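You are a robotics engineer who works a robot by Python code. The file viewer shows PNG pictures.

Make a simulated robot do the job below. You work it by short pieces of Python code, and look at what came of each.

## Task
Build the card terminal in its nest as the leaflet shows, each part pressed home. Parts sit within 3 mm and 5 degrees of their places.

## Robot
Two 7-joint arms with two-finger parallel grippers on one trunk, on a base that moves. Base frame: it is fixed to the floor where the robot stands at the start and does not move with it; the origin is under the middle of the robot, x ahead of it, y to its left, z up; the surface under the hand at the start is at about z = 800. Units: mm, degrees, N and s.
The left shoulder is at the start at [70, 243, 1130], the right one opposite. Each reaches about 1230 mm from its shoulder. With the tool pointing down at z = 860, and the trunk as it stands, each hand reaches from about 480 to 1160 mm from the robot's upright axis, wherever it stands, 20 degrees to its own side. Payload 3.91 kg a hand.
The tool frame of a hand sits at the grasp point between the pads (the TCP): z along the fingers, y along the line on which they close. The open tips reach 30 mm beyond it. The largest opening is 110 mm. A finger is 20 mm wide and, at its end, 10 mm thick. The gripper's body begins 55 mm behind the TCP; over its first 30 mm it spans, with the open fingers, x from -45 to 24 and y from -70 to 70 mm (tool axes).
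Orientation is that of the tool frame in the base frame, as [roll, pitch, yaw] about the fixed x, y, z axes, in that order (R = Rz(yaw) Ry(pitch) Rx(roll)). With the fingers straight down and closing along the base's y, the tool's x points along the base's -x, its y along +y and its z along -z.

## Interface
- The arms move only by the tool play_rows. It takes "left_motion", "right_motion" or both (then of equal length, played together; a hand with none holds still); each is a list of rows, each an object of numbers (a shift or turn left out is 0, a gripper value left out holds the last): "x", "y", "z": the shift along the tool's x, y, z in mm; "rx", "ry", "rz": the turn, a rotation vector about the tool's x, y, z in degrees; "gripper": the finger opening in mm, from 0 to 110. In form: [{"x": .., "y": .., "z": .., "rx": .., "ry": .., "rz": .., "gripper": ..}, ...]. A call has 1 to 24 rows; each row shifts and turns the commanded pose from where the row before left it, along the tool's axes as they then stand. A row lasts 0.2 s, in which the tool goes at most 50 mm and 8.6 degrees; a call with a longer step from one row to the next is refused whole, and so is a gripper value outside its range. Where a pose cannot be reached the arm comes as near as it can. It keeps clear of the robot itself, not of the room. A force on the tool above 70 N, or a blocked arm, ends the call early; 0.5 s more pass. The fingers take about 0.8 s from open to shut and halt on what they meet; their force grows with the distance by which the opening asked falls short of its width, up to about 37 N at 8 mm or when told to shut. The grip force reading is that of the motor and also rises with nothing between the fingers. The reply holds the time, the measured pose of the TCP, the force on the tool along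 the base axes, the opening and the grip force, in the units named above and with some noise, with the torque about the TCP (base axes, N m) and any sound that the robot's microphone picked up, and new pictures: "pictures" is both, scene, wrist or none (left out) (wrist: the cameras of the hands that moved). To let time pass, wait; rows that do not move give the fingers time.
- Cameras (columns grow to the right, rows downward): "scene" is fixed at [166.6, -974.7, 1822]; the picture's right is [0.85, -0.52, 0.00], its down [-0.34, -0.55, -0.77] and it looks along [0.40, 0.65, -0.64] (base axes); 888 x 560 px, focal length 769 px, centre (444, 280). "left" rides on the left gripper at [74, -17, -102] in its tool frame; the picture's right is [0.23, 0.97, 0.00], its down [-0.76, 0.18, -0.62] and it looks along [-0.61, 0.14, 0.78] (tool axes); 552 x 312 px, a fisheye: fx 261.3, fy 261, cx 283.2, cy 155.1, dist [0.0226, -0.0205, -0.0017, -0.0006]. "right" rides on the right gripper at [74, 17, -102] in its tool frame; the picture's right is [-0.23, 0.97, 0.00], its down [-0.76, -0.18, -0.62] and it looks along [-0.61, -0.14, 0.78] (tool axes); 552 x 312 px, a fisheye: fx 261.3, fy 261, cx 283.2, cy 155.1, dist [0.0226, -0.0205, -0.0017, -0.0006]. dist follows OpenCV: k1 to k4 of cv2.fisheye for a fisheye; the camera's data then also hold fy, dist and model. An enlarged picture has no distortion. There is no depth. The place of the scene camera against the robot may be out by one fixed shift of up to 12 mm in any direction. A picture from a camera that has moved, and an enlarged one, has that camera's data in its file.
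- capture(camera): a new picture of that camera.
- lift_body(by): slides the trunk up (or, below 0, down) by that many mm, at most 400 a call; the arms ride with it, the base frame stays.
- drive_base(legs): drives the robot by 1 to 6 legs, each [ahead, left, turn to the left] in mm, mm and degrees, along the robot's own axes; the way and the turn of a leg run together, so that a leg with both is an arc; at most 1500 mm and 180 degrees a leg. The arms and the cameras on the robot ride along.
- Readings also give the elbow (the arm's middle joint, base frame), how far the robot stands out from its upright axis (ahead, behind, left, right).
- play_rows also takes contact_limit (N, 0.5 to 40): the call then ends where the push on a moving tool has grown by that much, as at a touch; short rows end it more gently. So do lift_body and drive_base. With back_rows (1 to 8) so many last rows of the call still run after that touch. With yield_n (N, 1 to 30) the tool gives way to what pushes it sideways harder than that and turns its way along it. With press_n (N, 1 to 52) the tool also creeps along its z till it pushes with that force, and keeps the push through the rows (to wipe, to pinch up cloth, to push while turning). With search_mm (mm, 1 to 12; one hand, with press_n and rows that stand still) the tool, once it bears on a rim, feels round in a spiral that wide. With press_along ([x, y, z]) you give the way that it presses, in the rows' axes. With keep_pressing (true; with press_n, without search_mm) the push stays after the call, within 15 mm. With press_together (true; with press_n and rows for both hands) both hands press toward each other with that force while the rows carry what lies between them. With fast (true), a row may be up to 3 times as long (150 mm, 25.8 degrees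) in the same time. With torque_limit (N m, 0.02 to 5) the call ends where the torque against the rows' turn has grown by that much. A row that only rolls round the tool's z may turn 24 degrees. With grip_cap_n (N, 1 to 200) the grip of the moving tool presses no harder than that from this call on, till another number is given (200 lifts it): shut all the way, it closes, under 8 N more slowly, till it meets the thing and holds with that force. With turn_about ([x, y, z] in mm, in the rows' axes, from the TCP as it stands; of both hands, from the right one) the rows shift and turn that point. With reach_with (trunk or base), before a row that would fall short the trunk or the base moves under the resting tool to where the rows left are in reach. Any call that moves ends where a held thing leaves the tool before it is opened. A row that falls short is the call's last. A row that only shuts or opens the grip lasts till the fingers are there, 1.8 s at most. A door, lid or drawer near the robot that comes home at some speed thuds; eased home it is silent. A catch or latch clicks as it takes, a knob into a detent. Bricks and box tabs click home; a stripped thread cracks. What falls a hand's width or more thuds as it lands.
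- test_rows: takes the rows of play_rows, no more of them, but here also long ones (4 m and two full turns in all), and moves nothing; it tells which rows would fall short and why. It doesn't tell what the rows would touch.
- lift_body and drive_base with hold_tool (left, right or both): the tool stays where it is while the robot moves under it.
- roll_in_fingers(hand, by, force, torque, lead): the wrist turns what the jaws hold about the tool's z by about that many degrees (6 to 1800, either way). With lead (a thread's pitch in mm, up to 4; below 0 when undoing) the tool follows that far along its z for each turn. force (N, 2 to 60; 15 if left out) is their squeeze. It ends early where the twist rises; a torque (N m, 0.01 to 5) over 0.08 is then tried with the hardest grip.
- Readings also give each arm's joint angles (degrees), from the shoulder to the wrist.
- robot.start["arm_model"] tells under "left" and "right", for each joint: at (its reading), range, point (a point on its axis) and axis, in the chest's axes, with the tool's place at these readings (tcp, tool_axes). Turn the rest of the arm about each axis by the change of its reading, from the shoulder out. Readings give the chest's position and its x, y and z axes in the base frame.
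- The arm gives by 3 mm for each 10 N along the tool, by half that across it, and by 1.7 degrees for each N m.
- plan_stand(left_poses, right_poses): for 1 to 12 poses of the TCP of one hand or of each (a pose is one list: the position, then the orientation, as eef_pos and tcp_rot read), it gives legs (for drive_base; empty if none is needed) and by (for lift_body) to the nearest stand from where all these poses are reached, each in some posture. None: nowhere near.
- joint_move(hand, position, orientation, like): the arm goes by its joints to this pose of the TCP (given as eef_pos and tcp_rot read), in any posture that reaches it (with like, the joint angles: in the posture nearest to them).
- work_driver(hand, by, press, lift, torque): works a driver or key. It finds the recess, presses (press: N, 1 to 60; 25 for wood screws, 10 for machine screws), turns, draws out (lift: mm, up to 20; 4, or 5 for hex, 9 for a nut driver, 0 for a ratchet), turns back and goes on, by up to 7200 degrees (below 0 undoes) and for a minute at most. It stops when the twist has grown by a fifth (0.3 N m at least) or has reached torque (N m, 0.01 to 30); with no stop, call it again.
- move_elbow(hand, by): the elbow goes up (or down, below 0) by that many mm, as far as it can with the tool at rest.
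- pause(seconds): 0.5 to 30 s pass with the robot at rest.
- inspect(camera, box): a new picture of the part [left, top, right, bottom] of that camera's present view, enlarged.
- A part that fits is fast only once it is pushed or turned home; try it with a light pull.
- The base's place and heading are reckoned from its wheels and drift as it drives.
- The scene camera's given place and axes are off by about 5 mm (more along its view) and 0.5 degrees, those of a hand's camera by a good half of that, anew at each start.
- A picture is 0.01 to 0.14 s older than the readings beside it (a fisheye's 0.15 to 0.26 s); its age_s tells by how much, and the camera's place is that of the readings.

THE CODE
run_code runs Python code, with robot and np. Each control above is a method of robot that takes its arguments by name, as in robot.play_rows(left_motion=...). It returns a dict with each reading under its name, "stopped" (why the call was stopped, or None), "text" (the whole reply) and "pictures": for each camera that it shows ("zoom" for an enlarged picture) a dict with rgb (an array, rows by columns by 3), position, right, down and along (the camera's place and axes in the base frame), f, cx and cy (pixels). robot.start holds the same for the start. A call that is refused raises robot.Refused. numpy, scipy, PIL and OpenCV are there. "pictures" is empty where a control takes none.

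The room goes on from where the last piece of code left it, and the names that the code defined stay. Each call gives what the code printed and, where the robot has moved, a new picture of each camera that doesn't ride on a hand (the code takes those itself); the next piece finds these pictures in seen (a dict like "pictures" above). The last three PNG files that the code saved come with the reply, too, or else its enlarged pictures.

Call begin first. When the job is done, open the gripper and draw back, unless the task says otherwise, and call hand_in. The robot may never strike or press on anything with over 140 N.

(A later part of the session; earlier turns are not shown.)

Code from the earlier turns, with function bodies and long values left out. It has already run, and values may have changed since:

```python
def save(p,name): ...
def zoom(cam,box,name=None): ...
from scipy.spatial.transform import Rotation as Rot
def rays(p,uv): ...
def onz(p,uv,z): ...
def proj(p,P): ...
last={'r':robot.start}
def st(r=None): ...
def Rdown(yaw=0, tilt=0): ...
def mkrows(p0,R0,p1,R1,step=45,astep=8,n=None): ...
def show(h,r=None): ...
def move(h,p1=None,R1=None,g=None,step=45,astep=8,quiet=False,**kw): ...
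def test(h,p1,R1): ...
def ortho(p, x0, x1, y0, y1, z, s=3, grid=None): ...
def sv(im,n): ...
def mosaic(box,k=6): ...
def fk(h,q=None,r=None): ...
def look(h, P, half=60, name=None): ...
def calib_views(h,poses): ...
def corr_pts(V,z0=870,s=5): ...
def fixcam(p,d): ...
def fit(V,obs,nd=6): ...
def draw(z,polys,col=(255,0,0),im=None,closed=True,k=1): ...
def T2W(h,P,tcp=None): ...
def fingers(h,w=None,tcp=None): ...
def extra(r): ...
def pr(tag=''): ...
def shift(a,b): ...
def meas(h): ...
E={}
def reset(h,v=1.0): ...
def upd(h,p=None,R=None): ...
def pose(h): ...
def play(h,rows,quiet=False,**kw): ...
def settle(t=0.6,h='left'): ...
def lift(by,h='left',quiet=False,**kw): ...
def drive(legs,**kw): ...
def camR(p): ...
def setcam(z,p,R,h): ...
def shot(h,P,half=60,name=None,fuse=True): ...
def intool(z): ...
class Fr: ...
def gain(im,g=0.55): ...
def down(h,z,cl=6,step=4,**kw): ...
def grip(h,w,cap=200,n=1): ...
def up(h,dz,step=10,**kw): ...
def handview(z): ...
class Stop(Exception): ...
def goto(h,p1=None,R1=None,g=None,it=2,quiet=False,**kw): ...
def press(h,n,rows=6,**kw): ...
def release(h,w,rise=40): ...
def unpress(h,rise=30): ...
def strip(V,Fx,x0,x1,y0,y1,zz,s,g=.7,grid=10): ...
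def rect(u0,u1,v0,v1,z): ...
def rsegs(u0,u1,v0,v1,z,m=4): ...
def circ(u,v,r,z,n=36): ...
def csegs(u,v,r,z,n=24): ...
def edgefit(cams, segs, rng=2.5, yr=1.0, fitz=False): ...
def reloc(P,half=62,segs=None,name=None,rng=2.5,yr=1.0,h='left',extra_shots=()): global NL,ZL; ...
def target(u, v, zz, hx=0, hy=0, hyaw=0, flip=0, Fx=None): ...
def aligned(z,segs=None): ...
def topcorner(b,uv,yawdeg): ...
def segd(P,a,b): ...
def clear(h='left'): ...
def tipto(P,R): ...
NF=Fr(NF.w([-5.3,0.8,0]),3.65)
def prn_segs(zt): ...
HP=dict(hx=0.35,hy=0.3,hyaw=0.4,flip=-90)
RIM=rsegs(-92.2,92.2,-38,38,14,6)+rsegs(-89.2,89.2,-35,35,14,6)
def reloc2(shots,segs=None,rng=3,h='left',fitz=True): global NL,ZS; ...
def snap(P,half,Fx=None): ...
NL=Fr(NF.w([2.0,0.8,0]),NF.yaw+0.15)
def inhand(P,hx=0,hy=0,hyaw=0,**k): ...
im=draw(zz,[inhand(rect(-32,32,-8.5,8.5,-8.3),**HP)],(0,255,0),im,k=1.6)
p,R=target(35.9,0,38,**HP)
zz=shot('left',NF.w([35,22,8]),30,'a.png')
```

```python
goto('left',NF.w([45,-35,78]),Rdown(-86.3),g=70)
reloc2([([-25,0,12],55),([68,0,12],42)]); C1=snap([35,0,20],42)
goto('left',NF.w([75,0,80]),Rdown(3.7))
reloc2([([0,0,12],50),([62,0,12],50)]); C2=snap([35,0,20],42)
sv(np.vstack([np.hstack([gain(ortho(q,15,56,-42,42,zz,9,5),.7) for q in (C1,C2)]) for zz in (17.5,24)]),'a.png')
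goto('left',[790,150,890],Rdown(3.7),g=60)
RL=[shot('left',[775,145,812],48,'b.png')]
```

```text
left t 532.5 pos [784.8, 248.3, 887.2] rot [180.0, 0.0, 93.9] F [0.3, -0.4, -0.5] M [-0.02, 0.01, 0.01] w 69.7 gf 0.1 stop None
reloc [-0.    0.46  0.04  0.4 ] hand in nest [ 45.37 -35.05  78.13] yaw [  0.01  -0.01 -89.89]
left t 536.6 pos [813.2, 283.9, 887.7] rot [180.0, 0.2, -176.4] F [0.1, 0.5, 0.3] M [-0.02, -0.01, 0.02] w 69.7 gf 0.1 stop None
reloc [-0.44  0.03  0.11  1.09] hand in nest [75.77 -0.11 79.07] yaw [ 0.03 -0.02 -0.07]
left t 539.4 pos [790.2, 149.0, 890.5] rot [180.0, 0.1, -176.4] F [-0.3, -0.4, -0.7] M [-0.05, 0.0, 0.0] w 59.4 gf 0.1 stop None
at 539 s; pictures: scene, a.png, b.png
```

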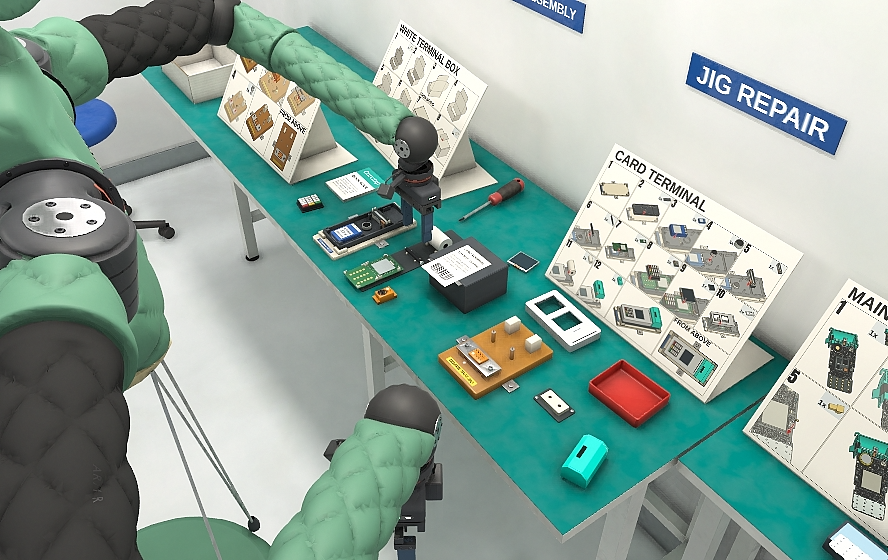

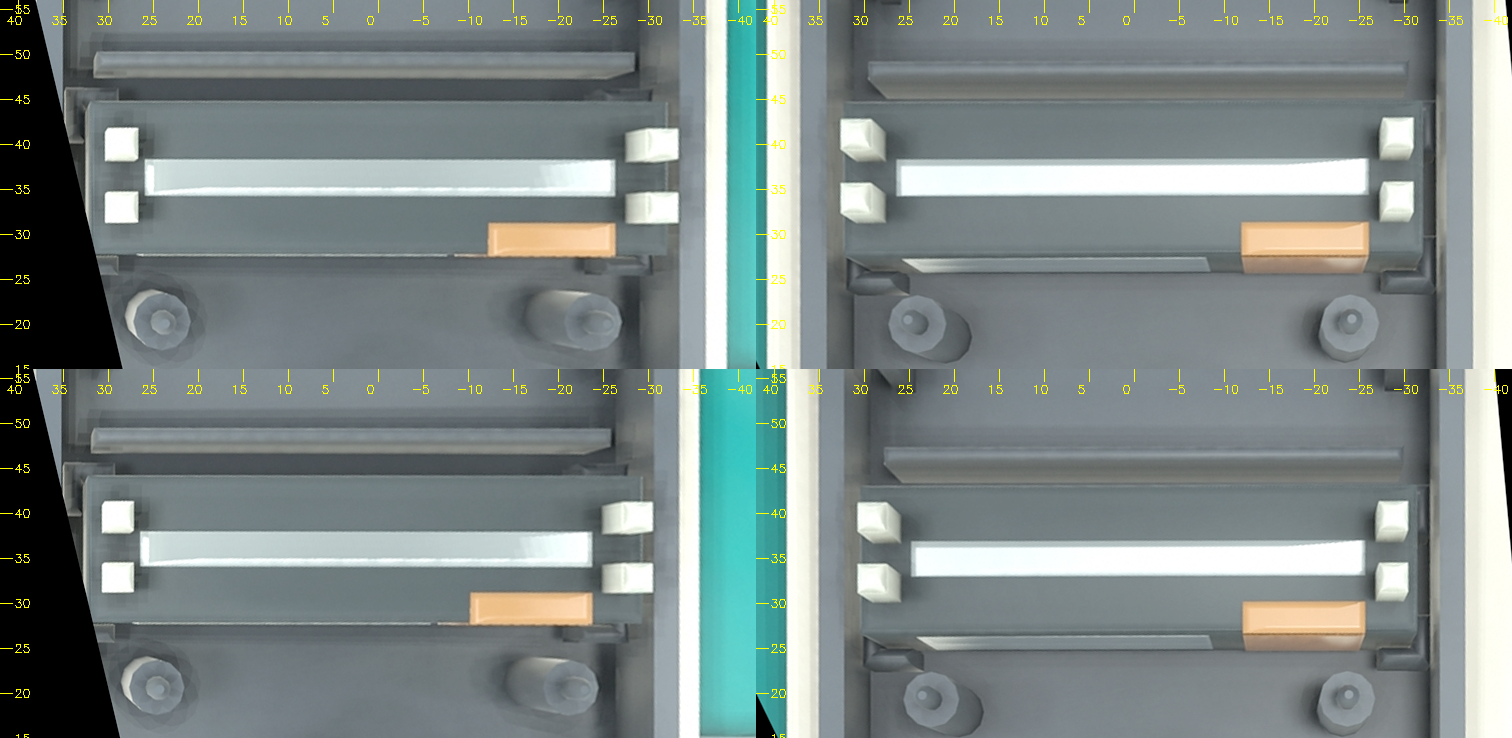

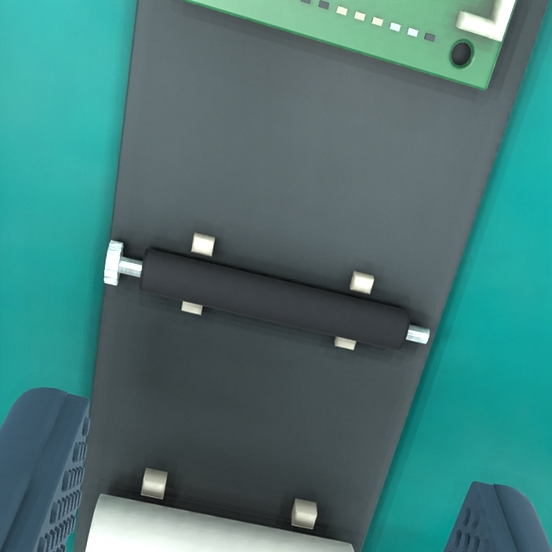

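```python
P=onz(RL[0],[[143,269],[408,328]],807); print(P)
c=P.mean(0); d=P[1]-P[0]; yw=np.degrees(np.arctan2(d[1],d[0]))-90; print(c,yw)
F=Fr([c[0],c[1],800],yw)
goto('left',F.w([0,0,90]),Rdown(yw-90),g=24,it=1); clear()
goto('left',F.w([0,0,66]),Rdown(yw-90),step=8)
RL.append(shot('left',F.w([0,0,8]),42,'b.png'))
sv(np.vstack([strip(RL,F,-14,14,-42,42,zz,10,.7,5) for zz in (7,9)]),'a.png')
look('scene',F.w([0,0,8]),25,'c.png');
```

```text
[[779.  119.9 807. ]
 [774.7 173.6 807. ]]
[776.9 146.8 807. ] 4.568254880773452
left t 542.8 pos [776.0, 147.2, 888.6] rot [179.8, 0.0, 94.4] F [0.4, 0.3, -0.5] M [-0.01, -0.01, 0.0] w 23.7 gf 0.2 stop None
elbow [ 575.2  580.6 1248.5] q [83.9, 42.0, -107.3, 108.7, 77.8, -71.1, -15.6] axis distances (upper,fore,hand,cam) {'BJ': (305, 252, 406, 336), 'WT': (529, 302, 228, 250), 'CT': (847, 372, 301, 398)}
left t 544.3 pos [777.1, 146.9, 865.7] rot [179.8, 0.0, 94.4] F [0.6, -0.1, 0.0] M [0.03, -0.01, 0.04] w 23.7 gf 0.0 stop None
at 544 s; pictures: scene, b.png, a.png, c.png
```

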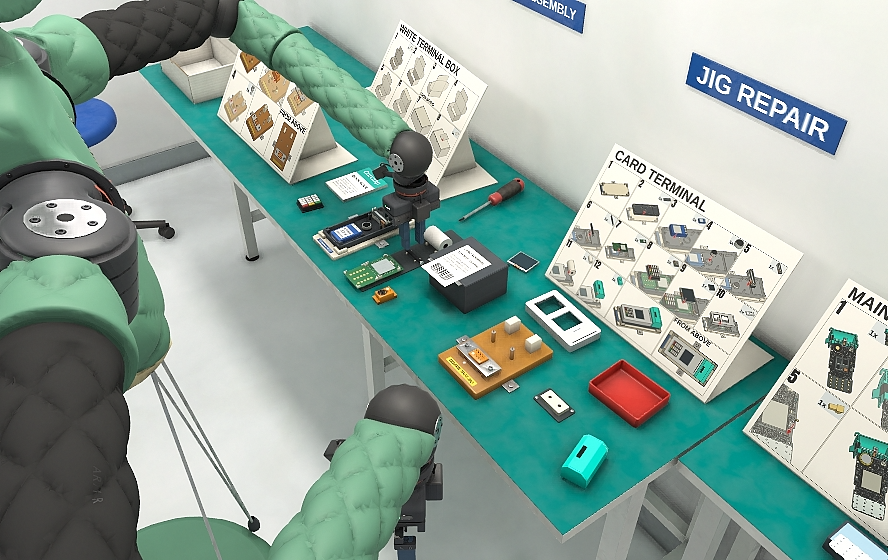

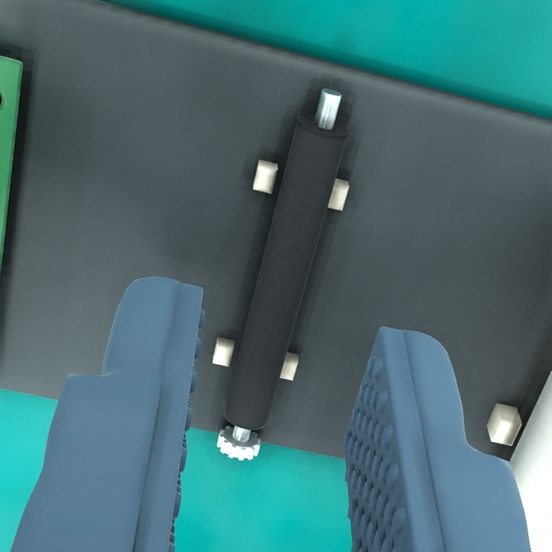

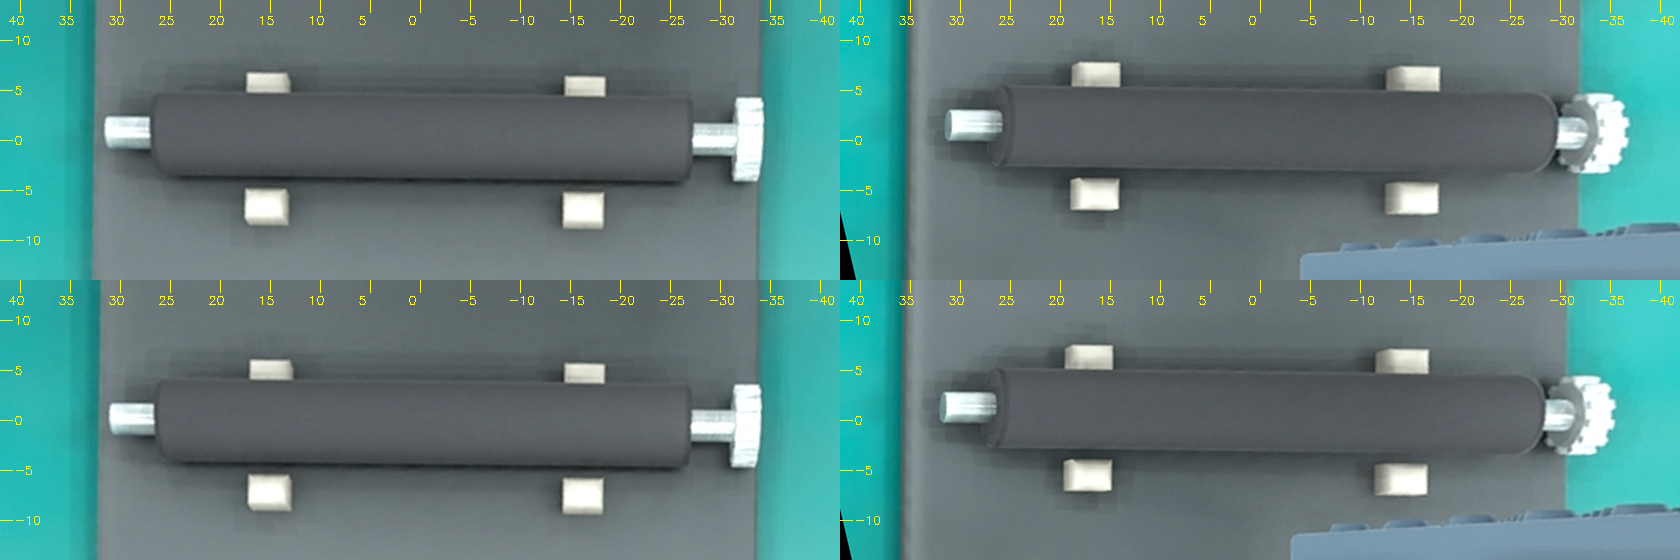

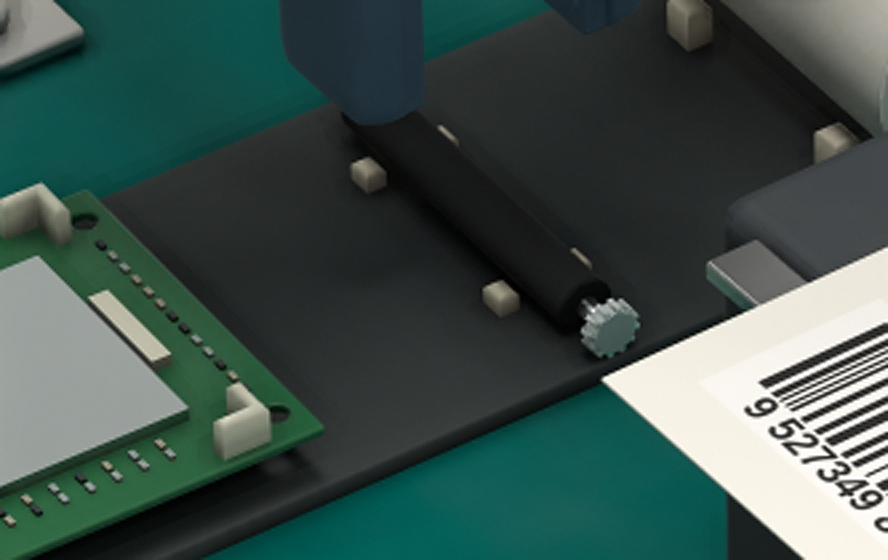

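```python
F=Fr(F.w([0.9,-0.2,0]),yw-0.7)
goto('left',F.w([0,0,46]),Rdown(F.yaw-90),step=5,g=18)
r=down('left',830,cl=3,step=1.5)
play('left',[{'z':-1.0},{},{}]); settle(0.5)
z=shot('left',F.w([0,0,8]),42,'c.png')
grip('left',0)
up('left',20,step=4)
z=shot('left',T2W('left',[0,0,26]),42,'b.png')
HV=handview(z)
sv(np.hstack([gain(ortho(HV,-42,42,-16,16,zz,11,5),.7) for zz in (2,3,4)]),'a.png')
```

```text
left t 546.1 pos [778.4, 146.6, 845.3] rot [180.0, -0.1, 93.9] F [0.4, -0.1, 0.9] M [-0.03, 0.0, -0.03] w 17.5 gf 0.1 stop None
   > stopped in row 11 (left hand): the force on the tool changed by as much as was asked; the commanded pose now lies on the row's line, as far along as the tool got
left t 548.9 pos [778.1, 147.4, 832.1] rot [180.0, -0.1, 93.9] F [0.0, 1.8, 1.9] M [0.03, 0.03, -0.02] w 17.5 gf 0.2 stop stopped in row 11 (left hand): the force on the tool changed by as much as was asked; the commanded pose now lies on the row's line, as far along as the tool got
left t 548.9 pos [778.1, 147.4, 832.1] rot [180.0, -0.1, 93.9] F [0.0, 1.8, 1.9] M [0.03, 0.03, -0.02] w 17.5 gf 0.2 stop stopped in row 11 (left hand): the force on the tool changed by as much as was asked; the commanded pose now lies on the row's line, as far along as the tool got
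left t 549.6 pos [776.9, 146.9, 834.2] rot [180.0, -0.1, 93.9] F [0.9, -0.5, -0.1] M [0.04, -0.02, 0.01] w 17.5 gf 0.0 stop None
left t 551.6 pos [778.6, 146.1, 834.5] rot [180.0, -0.1, 93.9] F [-0.5, -0.4, -0.1] M [-0.01, 0.02, -0.01] w 6.4 gf 37.5 stop None
left t 553.5 pos [777.1, 147.3, 855.1] rot [180.0, -0.1, 93.9] F [-0.1, 0.4, -0.3] M [-0.02, 0.0, 0.03] w 6.4 gf 37.3 stop None
at 554 s; pictures: scene, c.png, b.png, a.png
```

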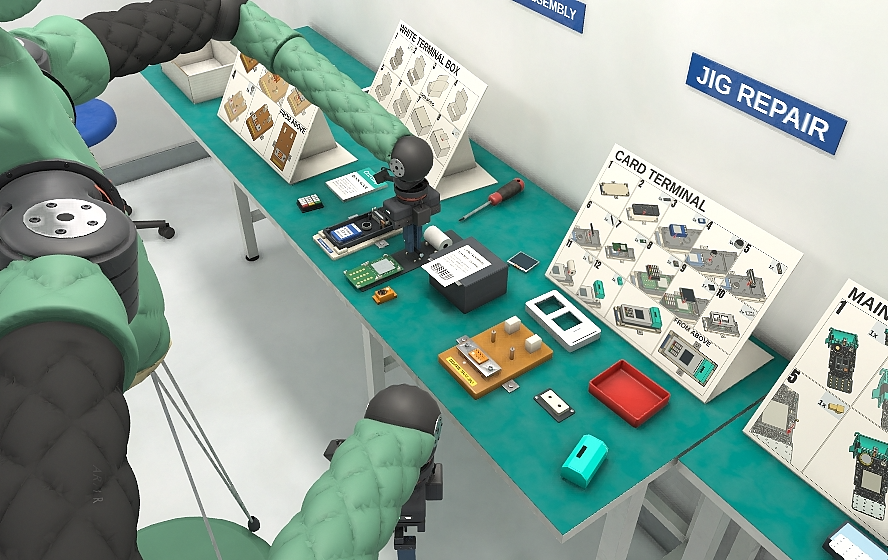

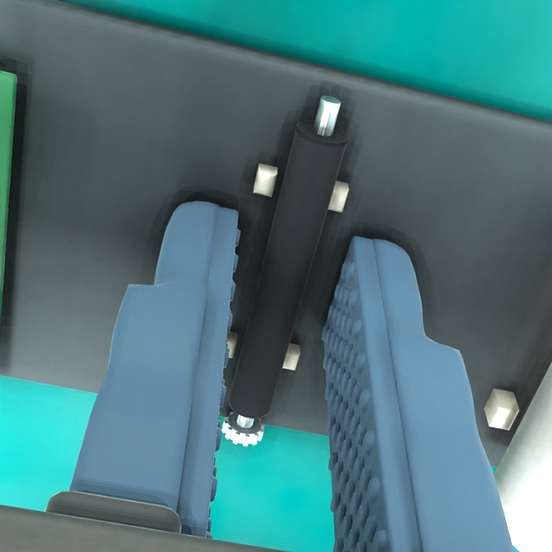

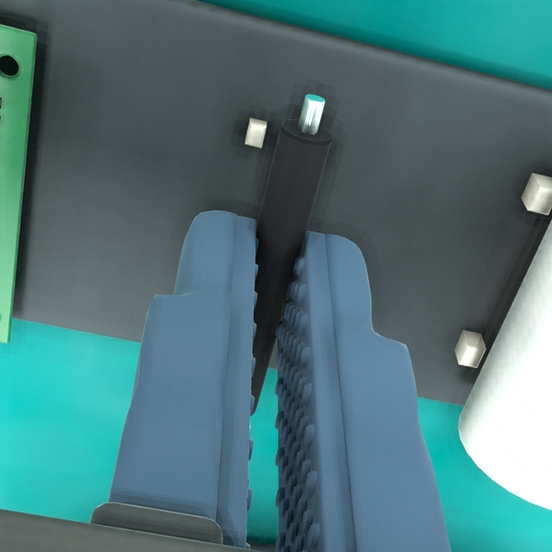

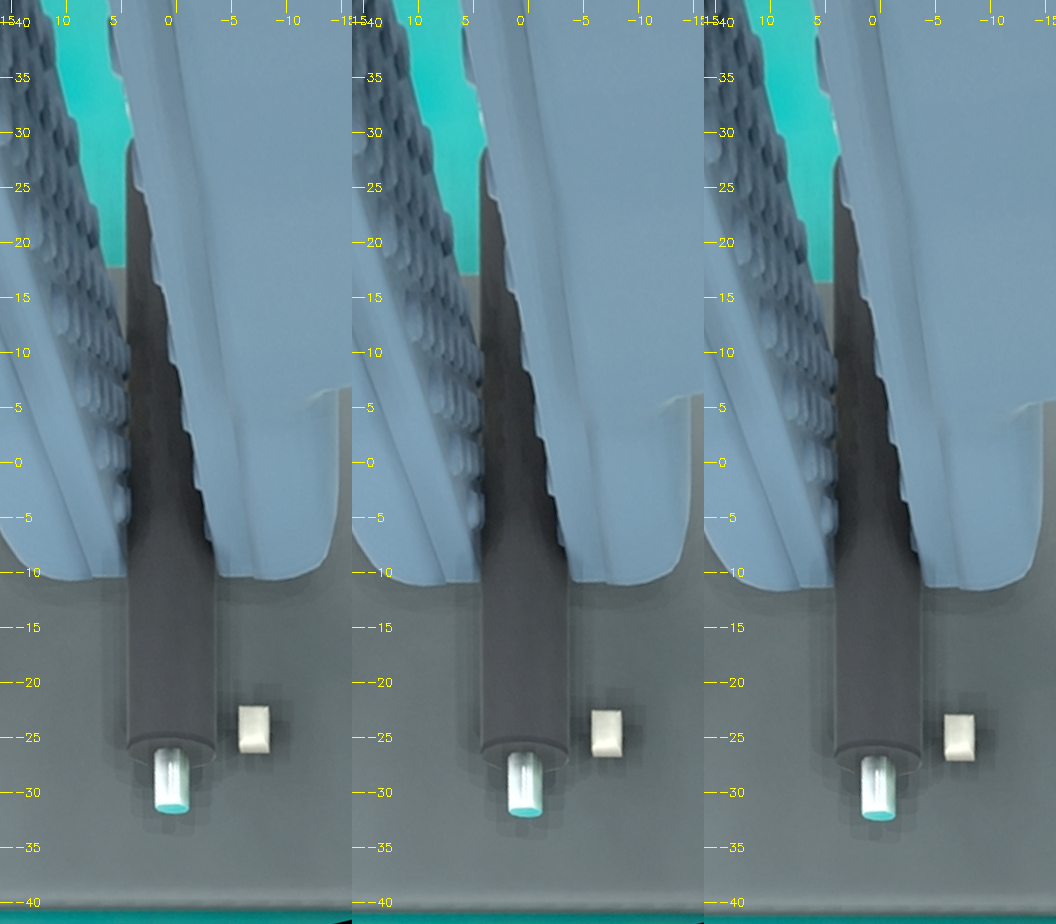

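```python
HP=dict(hx=0.1,hy=0.3,hyaw=0.0,flip=-90)
goto('left',[777,147,885],step=10,it=1)
NL=NF
goto('left',*target(36.2,0,77,**HP),step=12,it=1)
goto('left',*target(36.2,0,62,**HP),step=5)
PRN=rsegs(27.7,44.7,-32,32,17.3,1)
reloc2([([-25,10,12],55),([68,10,12],42)])
zz=snap([36,24,24],17)
def clipov(zz,k=1.6):
    im=draw(zz,[rect(38,41.5,27,30.5,24),rect(31.1,34.6,27,30.5,24),rect(27.7,44.7,-32,32,17.3)],k=k)
    return draw(zz,[inhand(rect(-26.7,26.7,-4,4,2.5),**HP),inhand(rect(-31.6,-26.7,-1.5,1.5,2.5),**HP)],(0,255,0),im,k=k)
sv(gain(clipov(zz),.7),'a.png')
look('scene',NF.w([35,0,22]),28,'b.png');
```

```text
left t 555.2 pos [775.4, 145.8, 884.1] rot [180.0, -0.1, 93.9] F [0.3, 1.0, 0.5] M [-0.03, 0.01, -0.01] w 6.4 gf 36.6 stop None
left t 558.5 pos [771.6, 282.1, 885.7] rot [180.0, -0.1, 93.9] F [-0.2, -0.1, 0.0] M [0.01, -0.04, -0.01] w 6.4 gf 37.1 stop None
left t 561.1 pos [771.8, 280.7, 870.8] rot [179.9, 0.4, 93.9] F [0.5, -0.2, -1.6] M [0.02, 0.0, -0.01] w 6.4 gf 37.2 stop None
reloc [0.25 0.8  0.04 0.84] hand in nest [35.53 -0.9  61.27] yaw [ -0.08  -0.11 -89.98]
at 561 s; pictures: scene, a.png, b.png
```

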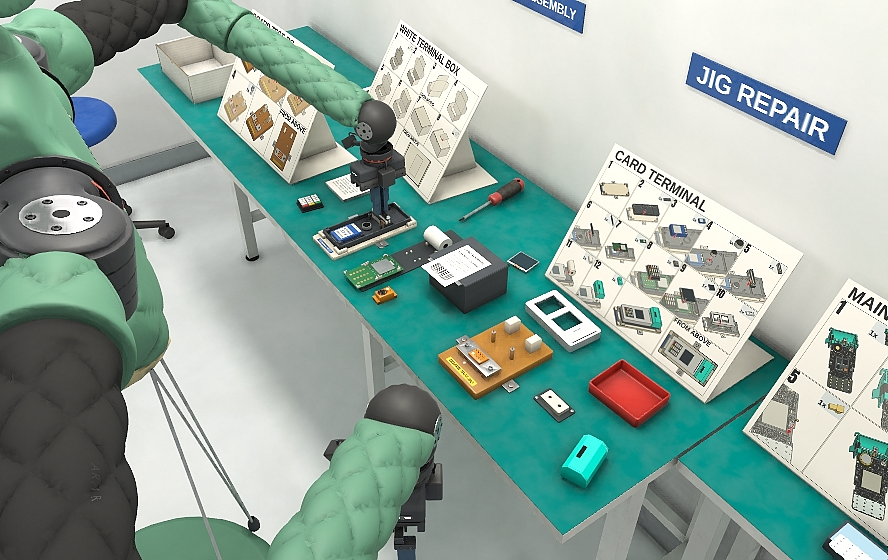

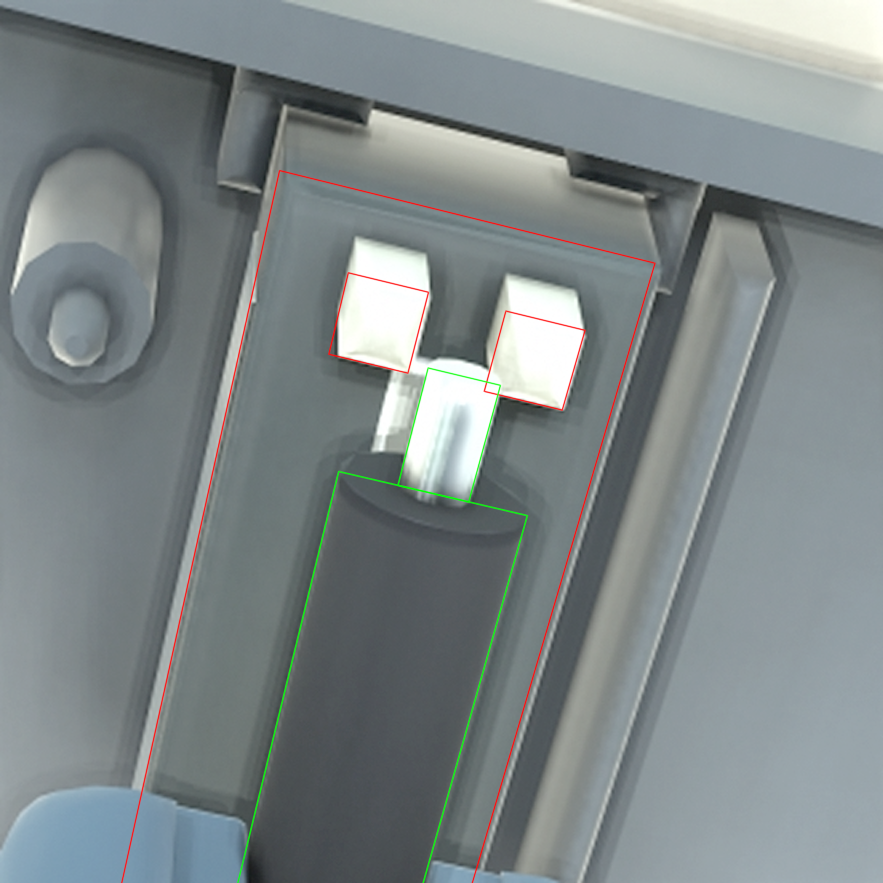

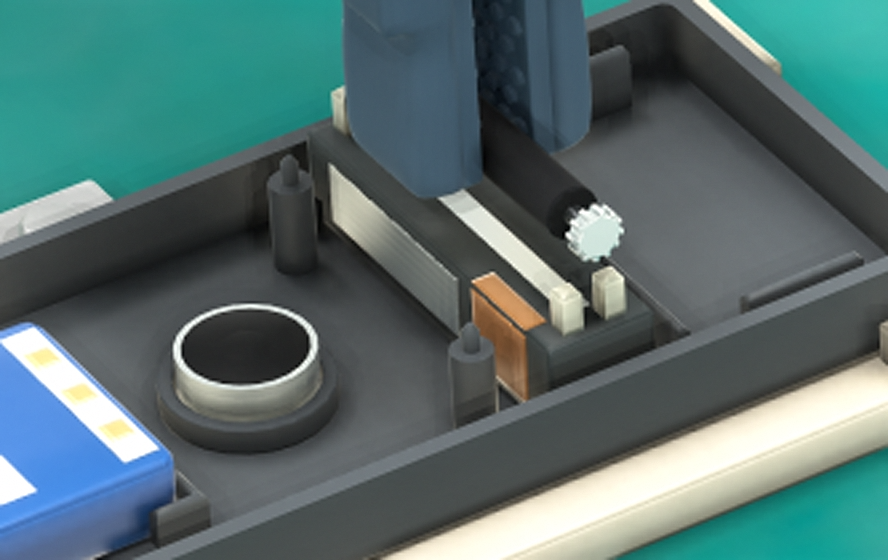

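```python
goto('left',*target(36.3,0,57.5,**HP),step=2,it=1)
reloc2([([-25,10,12],55),([68,10,12],42)])
zz=snap([36,24,24],17); a=gain(clipov(zz,1.3),.7)
p,R=target(36.3,0,46,**HP); p0=pose('left')[0]
q=np.r_[p[:2],p0[2]-2]
move('left',q,R,step=2,contact_limit=4,quiet=True)
if not last['r']['stopped']: r=move('left',p,R,step=1.2,contact_limit=4,quiet=True)
show('left'); print(NL.l(meas('left')[0]))
zz=shot('left',NL.w([36,24,24]),17)
sv(np.hstack([a,gain(draw(zz,[],k=1.3),.7)]),'a.png')
look('scene',NF.w([35,0,22]),28,'b.png');
```

```text
left t 562.6 pos [772.5, 283.6, 865.7] rot [179.9, 0.4, 93.9] F [-0.3, -0.1, -0.8] M [0.02, -0.05, 0.03] w 6.4 gf 36.6 stop None
reloc [ 0.41  0.79 -0.    0.94] hand in nest [35.81  0.17 57.39] yaw [ -0.02  -0.03 -89.94]
   > heard: snap
   > stopped in row 8 (left hand): the force on the tool changed by as much as was asked; the commanded pose now lies on the row's line, as far along as the tool got
left t 565.8 pos [774.7, 282.1, 856.5] rot [-179.9, -0.1, 93.7] F [-1.1, 0.3, 0.7] M [0.02, 0.0, 0.04] w 6.4 gf 37.0 stop stopped in row 8 (left hand): the force on the tool changed by as much as was asked; the commanded pose now lies on the row's line, as far along as the tool got
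left t 565.8 pos [774.7, 282.1, 856.5] rot [-179.9, -0.1, 93.7] F [-1.1, 0.3, 0.7] M [0.02, 0.0, 0.04] w 6.4 gf 37.0 stop stopped in row 8 (left hand): the force on the tool changed by as much as was asked; the commanded pose now lies on the row's line, as far along as the tool got
[37.4  0.  47.6]
at 566 s; pictures: scene, a.png, b.png
```

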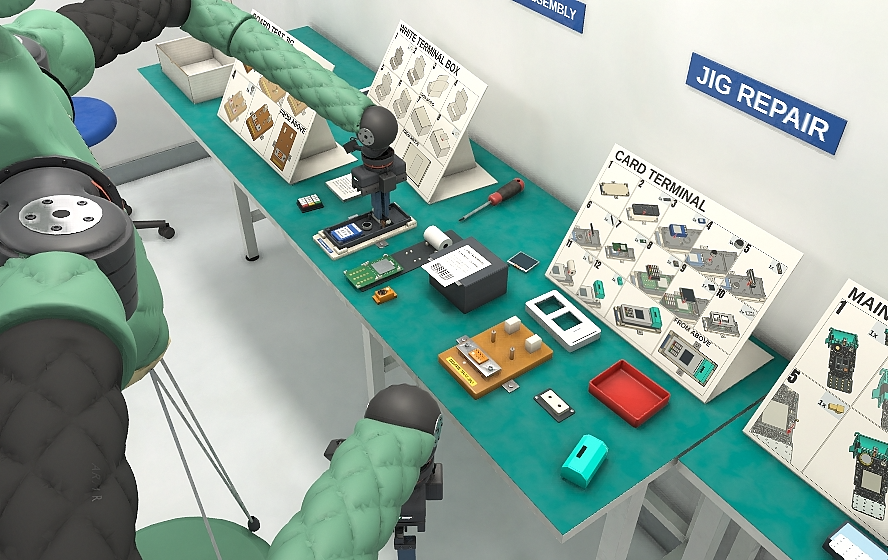

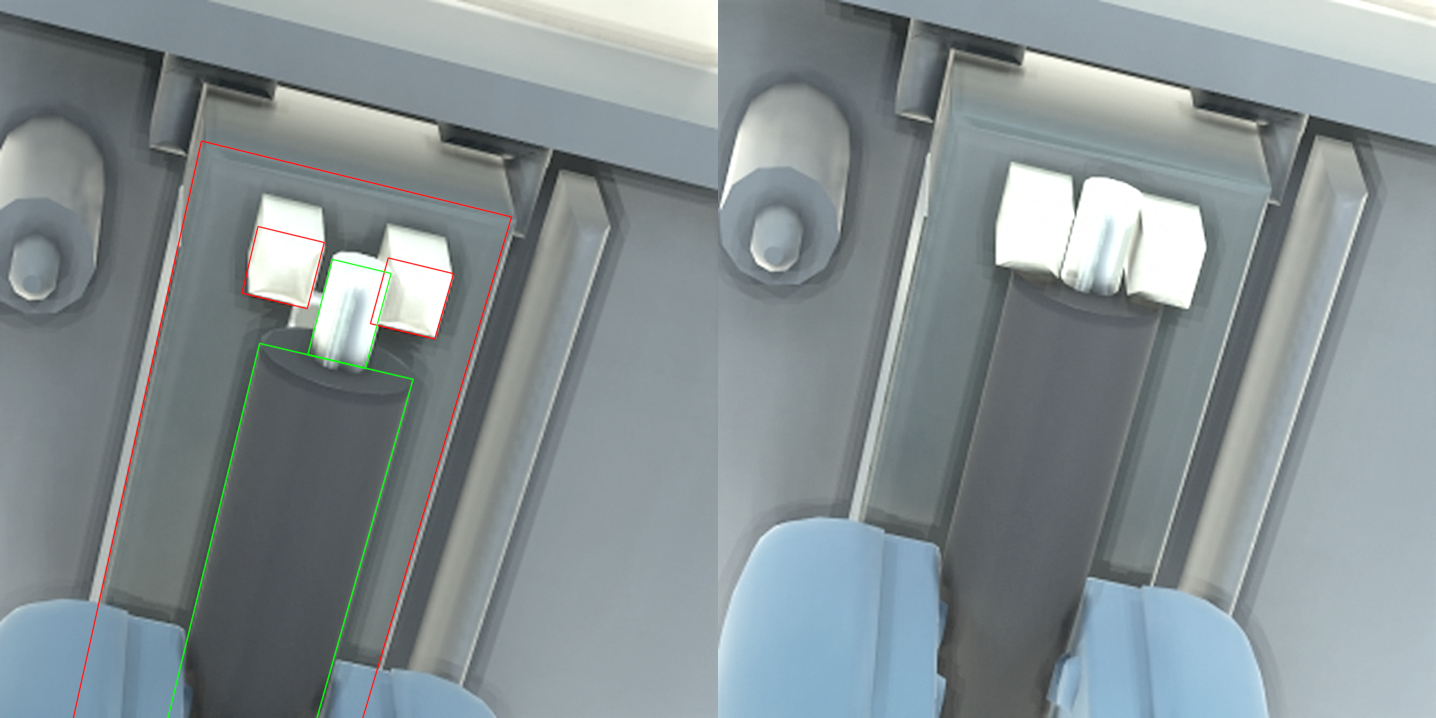

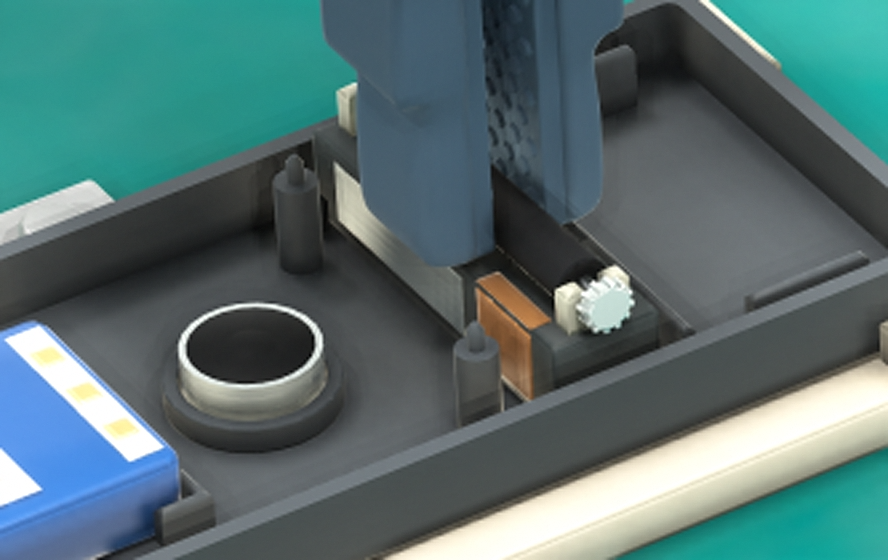

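```python
release('left',16,22)
goto('left',*target(36.3,0,63,flip=-90),g=0,step=5,it=1)
r=down('left',808+52,cl=4,step=1.5); print(NL.l(meas('left')[0]))
press('left',14,rows=7)
unpress('left',20)
look('scene',NF.w([35,0,22]),28,'c.png');
goto('left',[720,200,900],Rdown(-40),g=110,it=1)
goto('left',[705,142,900],Rdown(3.7))
BD=[shot('left',[675,142,812],75,'b.png')]
sv(ortho(BD[0],610,750,90,195,811,7,10),'a.png')
```

```text
left t 566.9 pos [774.2, 281.7, 857.4] rot [-179.9, -0.1, 93.7] F [-0.1, 0.2, -0.5] M [-0.03, -0.01, 0.04] w 15.4 gf 0.0 stop None
left t 568.8 pos [773.5, 281.8, 879.0] rot [-179.9, -0.1, 93.7] F [-0.6, -0.1, 0.2] M [-0.02, 0.02, 0.03] w 15.4 gf 0.0 stop None
left t 570.0 pos [773.5, 281.7, 872.5] rot [179.9, 0.0, 93.7] F [-0.5, 0.5, -0.1] M [0.01, -0.01, 0.02] w 0.1 gf 28.8 stop None
   > stopped in row 9 (left hand): the force on the tool changed by as much as was asked; the commanded pose now lies on the row's line, as far along as the tool got
left t 572.4 pos [774.3, 280.1, 864.1] rot [180.0, 0.0, 93.7] F [0.1, 0.9, 0.4] M [0.02, 0.02, 0.0] w 0.1 gf 28.9 stop stopped in row 9 (left hand): the force on the tool changed by as much as was asked; the commanded pose now lies on the row's line, as far along as the tool got
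left t 572.4 pos [774.3, 280.1, 864.1] rot [180.0, 0.0, 93.7] F [0.1, 0.9, 0.4] M [0.02, 0.02, 0.0] w 0.1 gf 28.9 stop stopped in row 9 (left hand): the force on the tool changed by as much as was asked; the commanded pose now lies on the row's line, as far along as the tool got
[36.9 -2.  55.2]
left t 573.9 pos [774.6, 280.4, 863.7] rot [179.8, 0.2, 93.5] F [-1.4, -0.4, 14.9] M [-0.05, 0.07, -0.01] w 0.1 gf 29.5 stop None
   nest [37.6 -0.9 55.7]
left t 576.3 pos [774.0, 282.0, 892.7] rot [179.8, 0.0, 93.7] F [0.5, 0.3, 0.7] M [-0.03, -0.02, 0.03] w 0.1 gf 29.1 stop None
left t 578.5 pos [717.6, 200.0, 900.1] rot [-180.0, -0.2, 139.7] F [0.1, 0.3, -0.1] M [0.02, 0.02, -0.01] w 110.1 gf 0.0 stop None
left t 581.7 pos [705.2, 142.4, 899.7] rot [-179.7, 0.0, -176.2] F [0.7, -0.9, -0.5] M [-0.01, 0.03, -0.03] w 110.1 gf 0.2 stop None
at 582 s; pictures: scene, c.png, b.png, a.png
```

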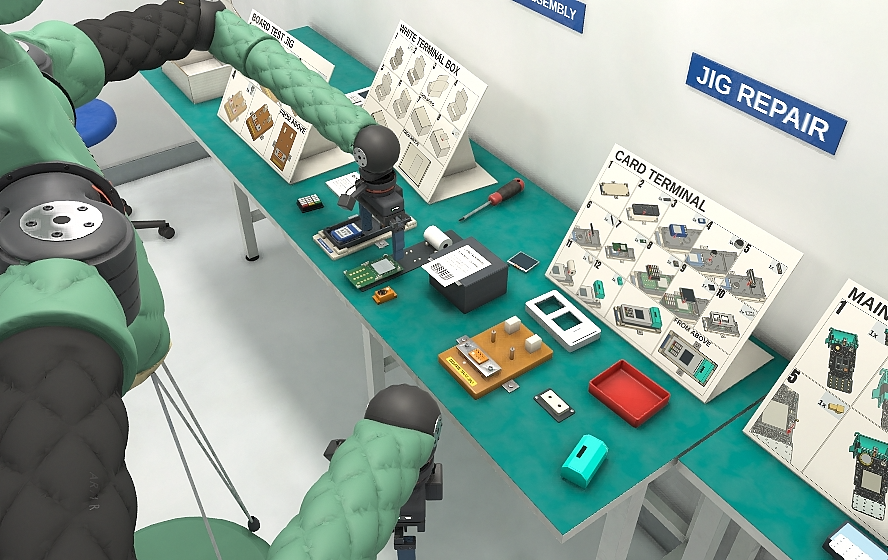

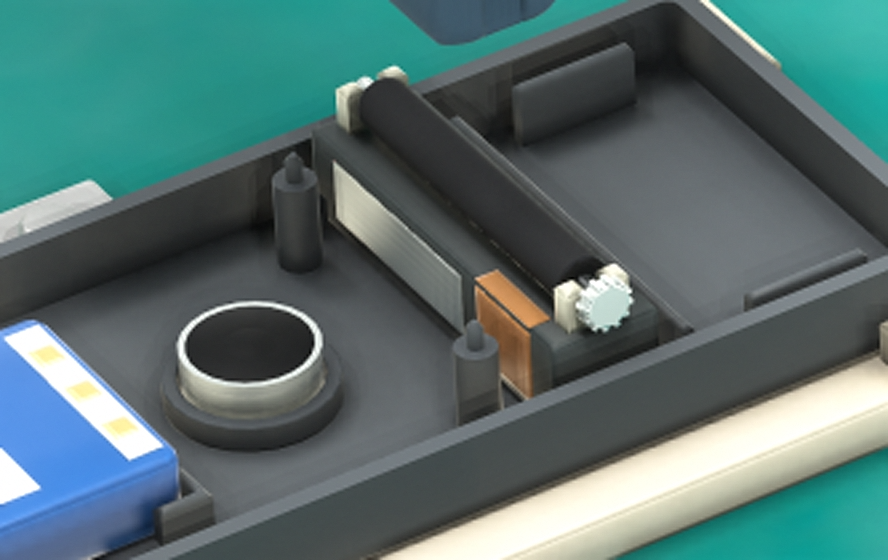

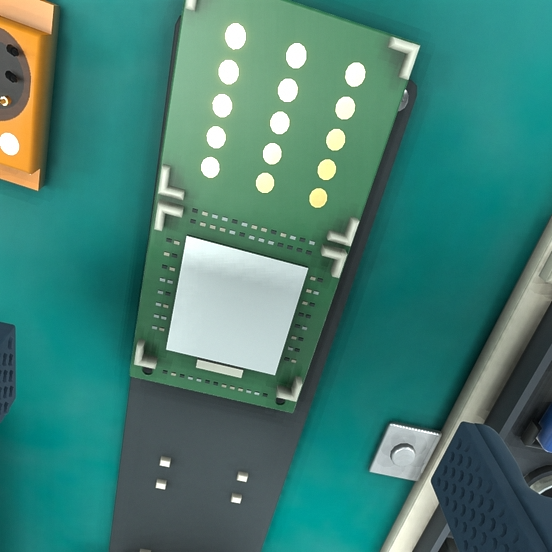

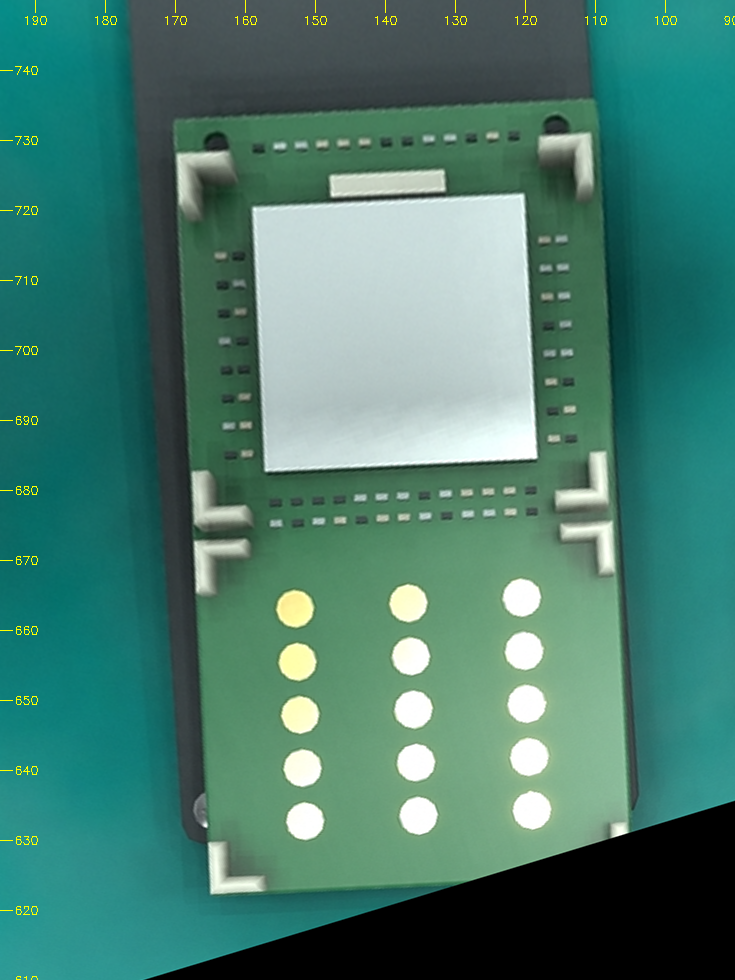

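```python
F=Fr([679,137.5,800],2.9)
goto('left',F.w([-30,0,75]),Rdown(2.9),g=84)
BD.append(shot('left',F.w([-10,0,10]),70))
goto('left',F.w([0,0,80]),Rdown(-87),g=110)
BD.append(shot('left',F.w([0,0,10]),70))
sv(strip(BD,F,-62,62,-38,38,13,7,1),'a.png')
look('scene',F.w([0,0,8]),45,'c.png');
def board_segs(zt,L=110,W=60): return rsegs(-L/2,L/2,-W/2,W/2,zt,2)
```

```text
left t 582.9 pos [649.9, 135.6, 875.6] rot [179.9, 0.0, -177.3] F [0.5, -0.6, -0.3] M [0.01, 0.02, 0.02] w 83.9 gf 0.1 stop None
left t 587.3 pos [678.4, 137.5, 879.3] rot [-179.8, -0.2, 92.7] F [-1.3, -0.1, -0.1] M [-0.01, 0.01, -0.03] w 110.0 gf 0.0 stop None
at 587 s; pictures: scene, a.png, c.png
```

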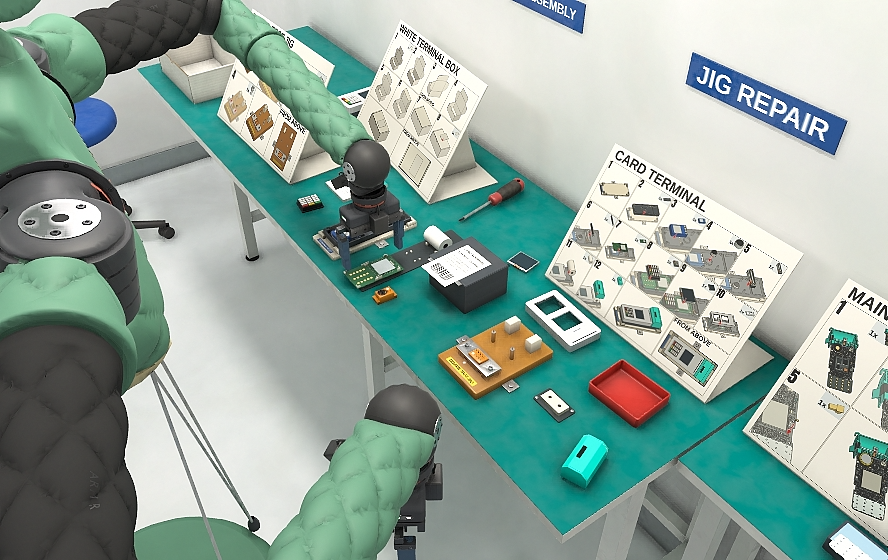

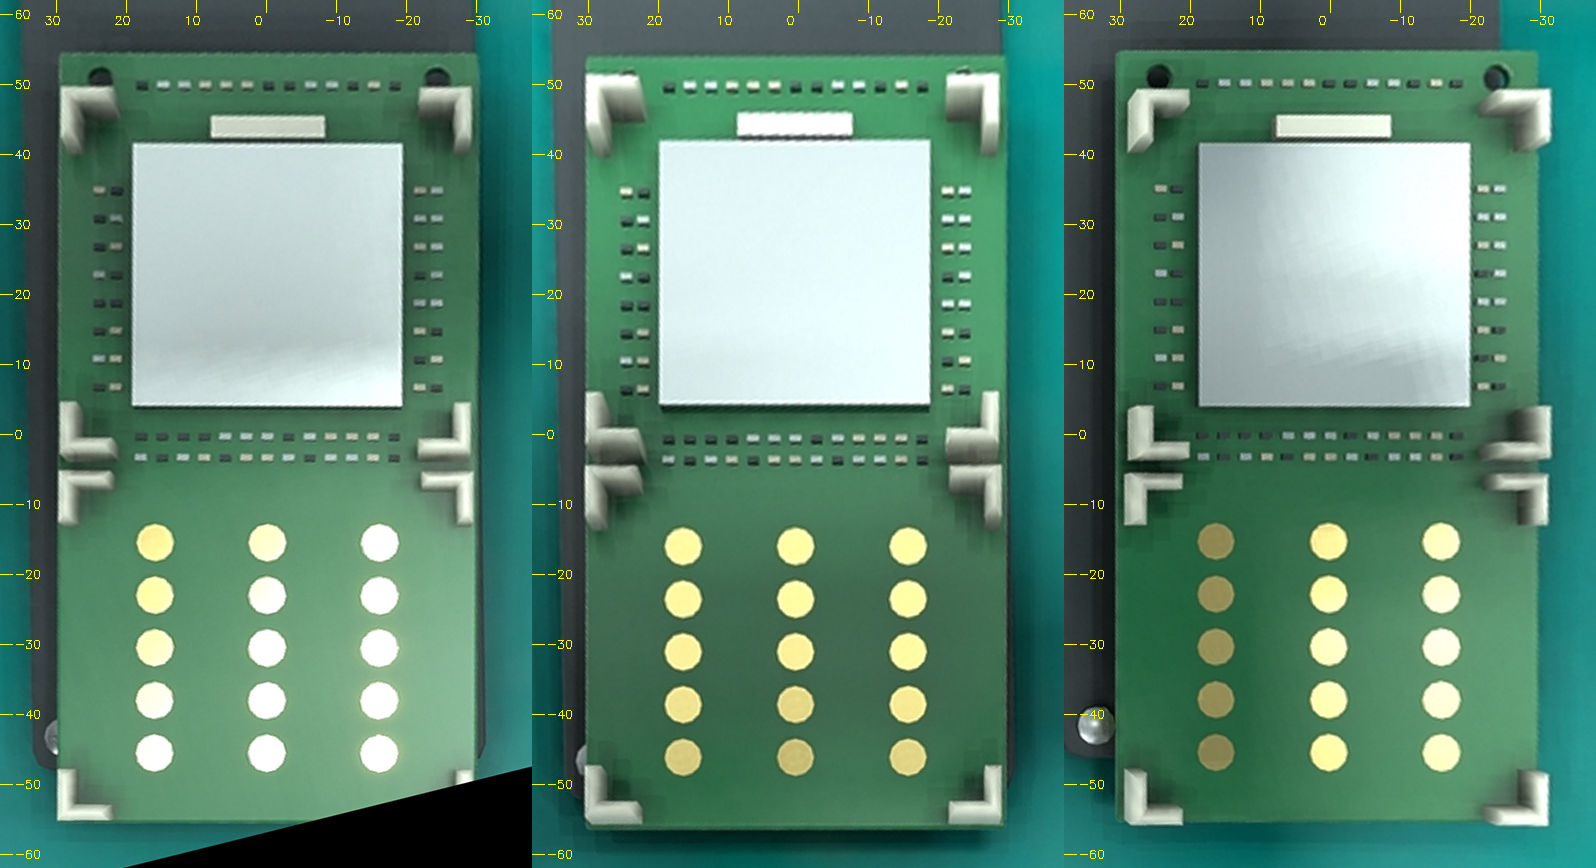

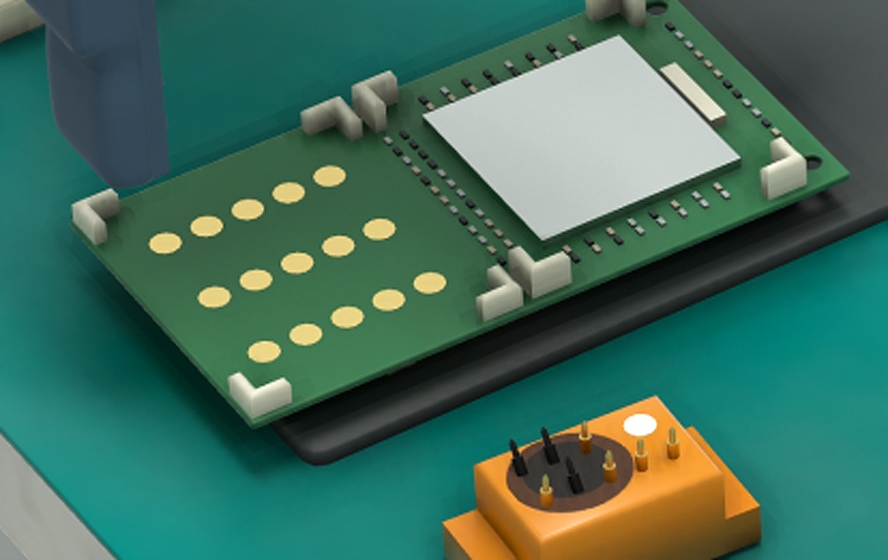

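```python
goto('left',F.w([-0.5,0,80]),Rdown(2.9),g=70)
goto('left',F.w([-0.5,0,68]),Rdown(2.9),step=5)
z=shot('left',F.w([-5,-25,12]),70,'b.png')
sv(np.hstack([ortho(F.cam(z),-62,62,-90,40,zz,5,10) for zz in (8,20)]),'a.png')
with np.printoptions(precision=2): print(edgefit([F.cam(z)],board_segs(13),fitz=True))
```

```text
left t 591.6 pos [678.9, 137.4, 878.8] rot [-179.9, 0.2, -177.1] F [0.3, 0.1, -0.2] M [0.0, -0.01, 0.02] w 70.2 gf 0.1 stop None
left t 594.1 pos [678.7, 137.0, 868.6] rot [-179.9, 0.2, -177.1] F [-0.9, -0.1, 0.0] M [-0.02, 0.02, 0.02] w 70.2 gf 0.1 stop None
[-1.03  0.34 -0.28  0.32]
at 594 s; pictures: scene, b.png, a.png
```

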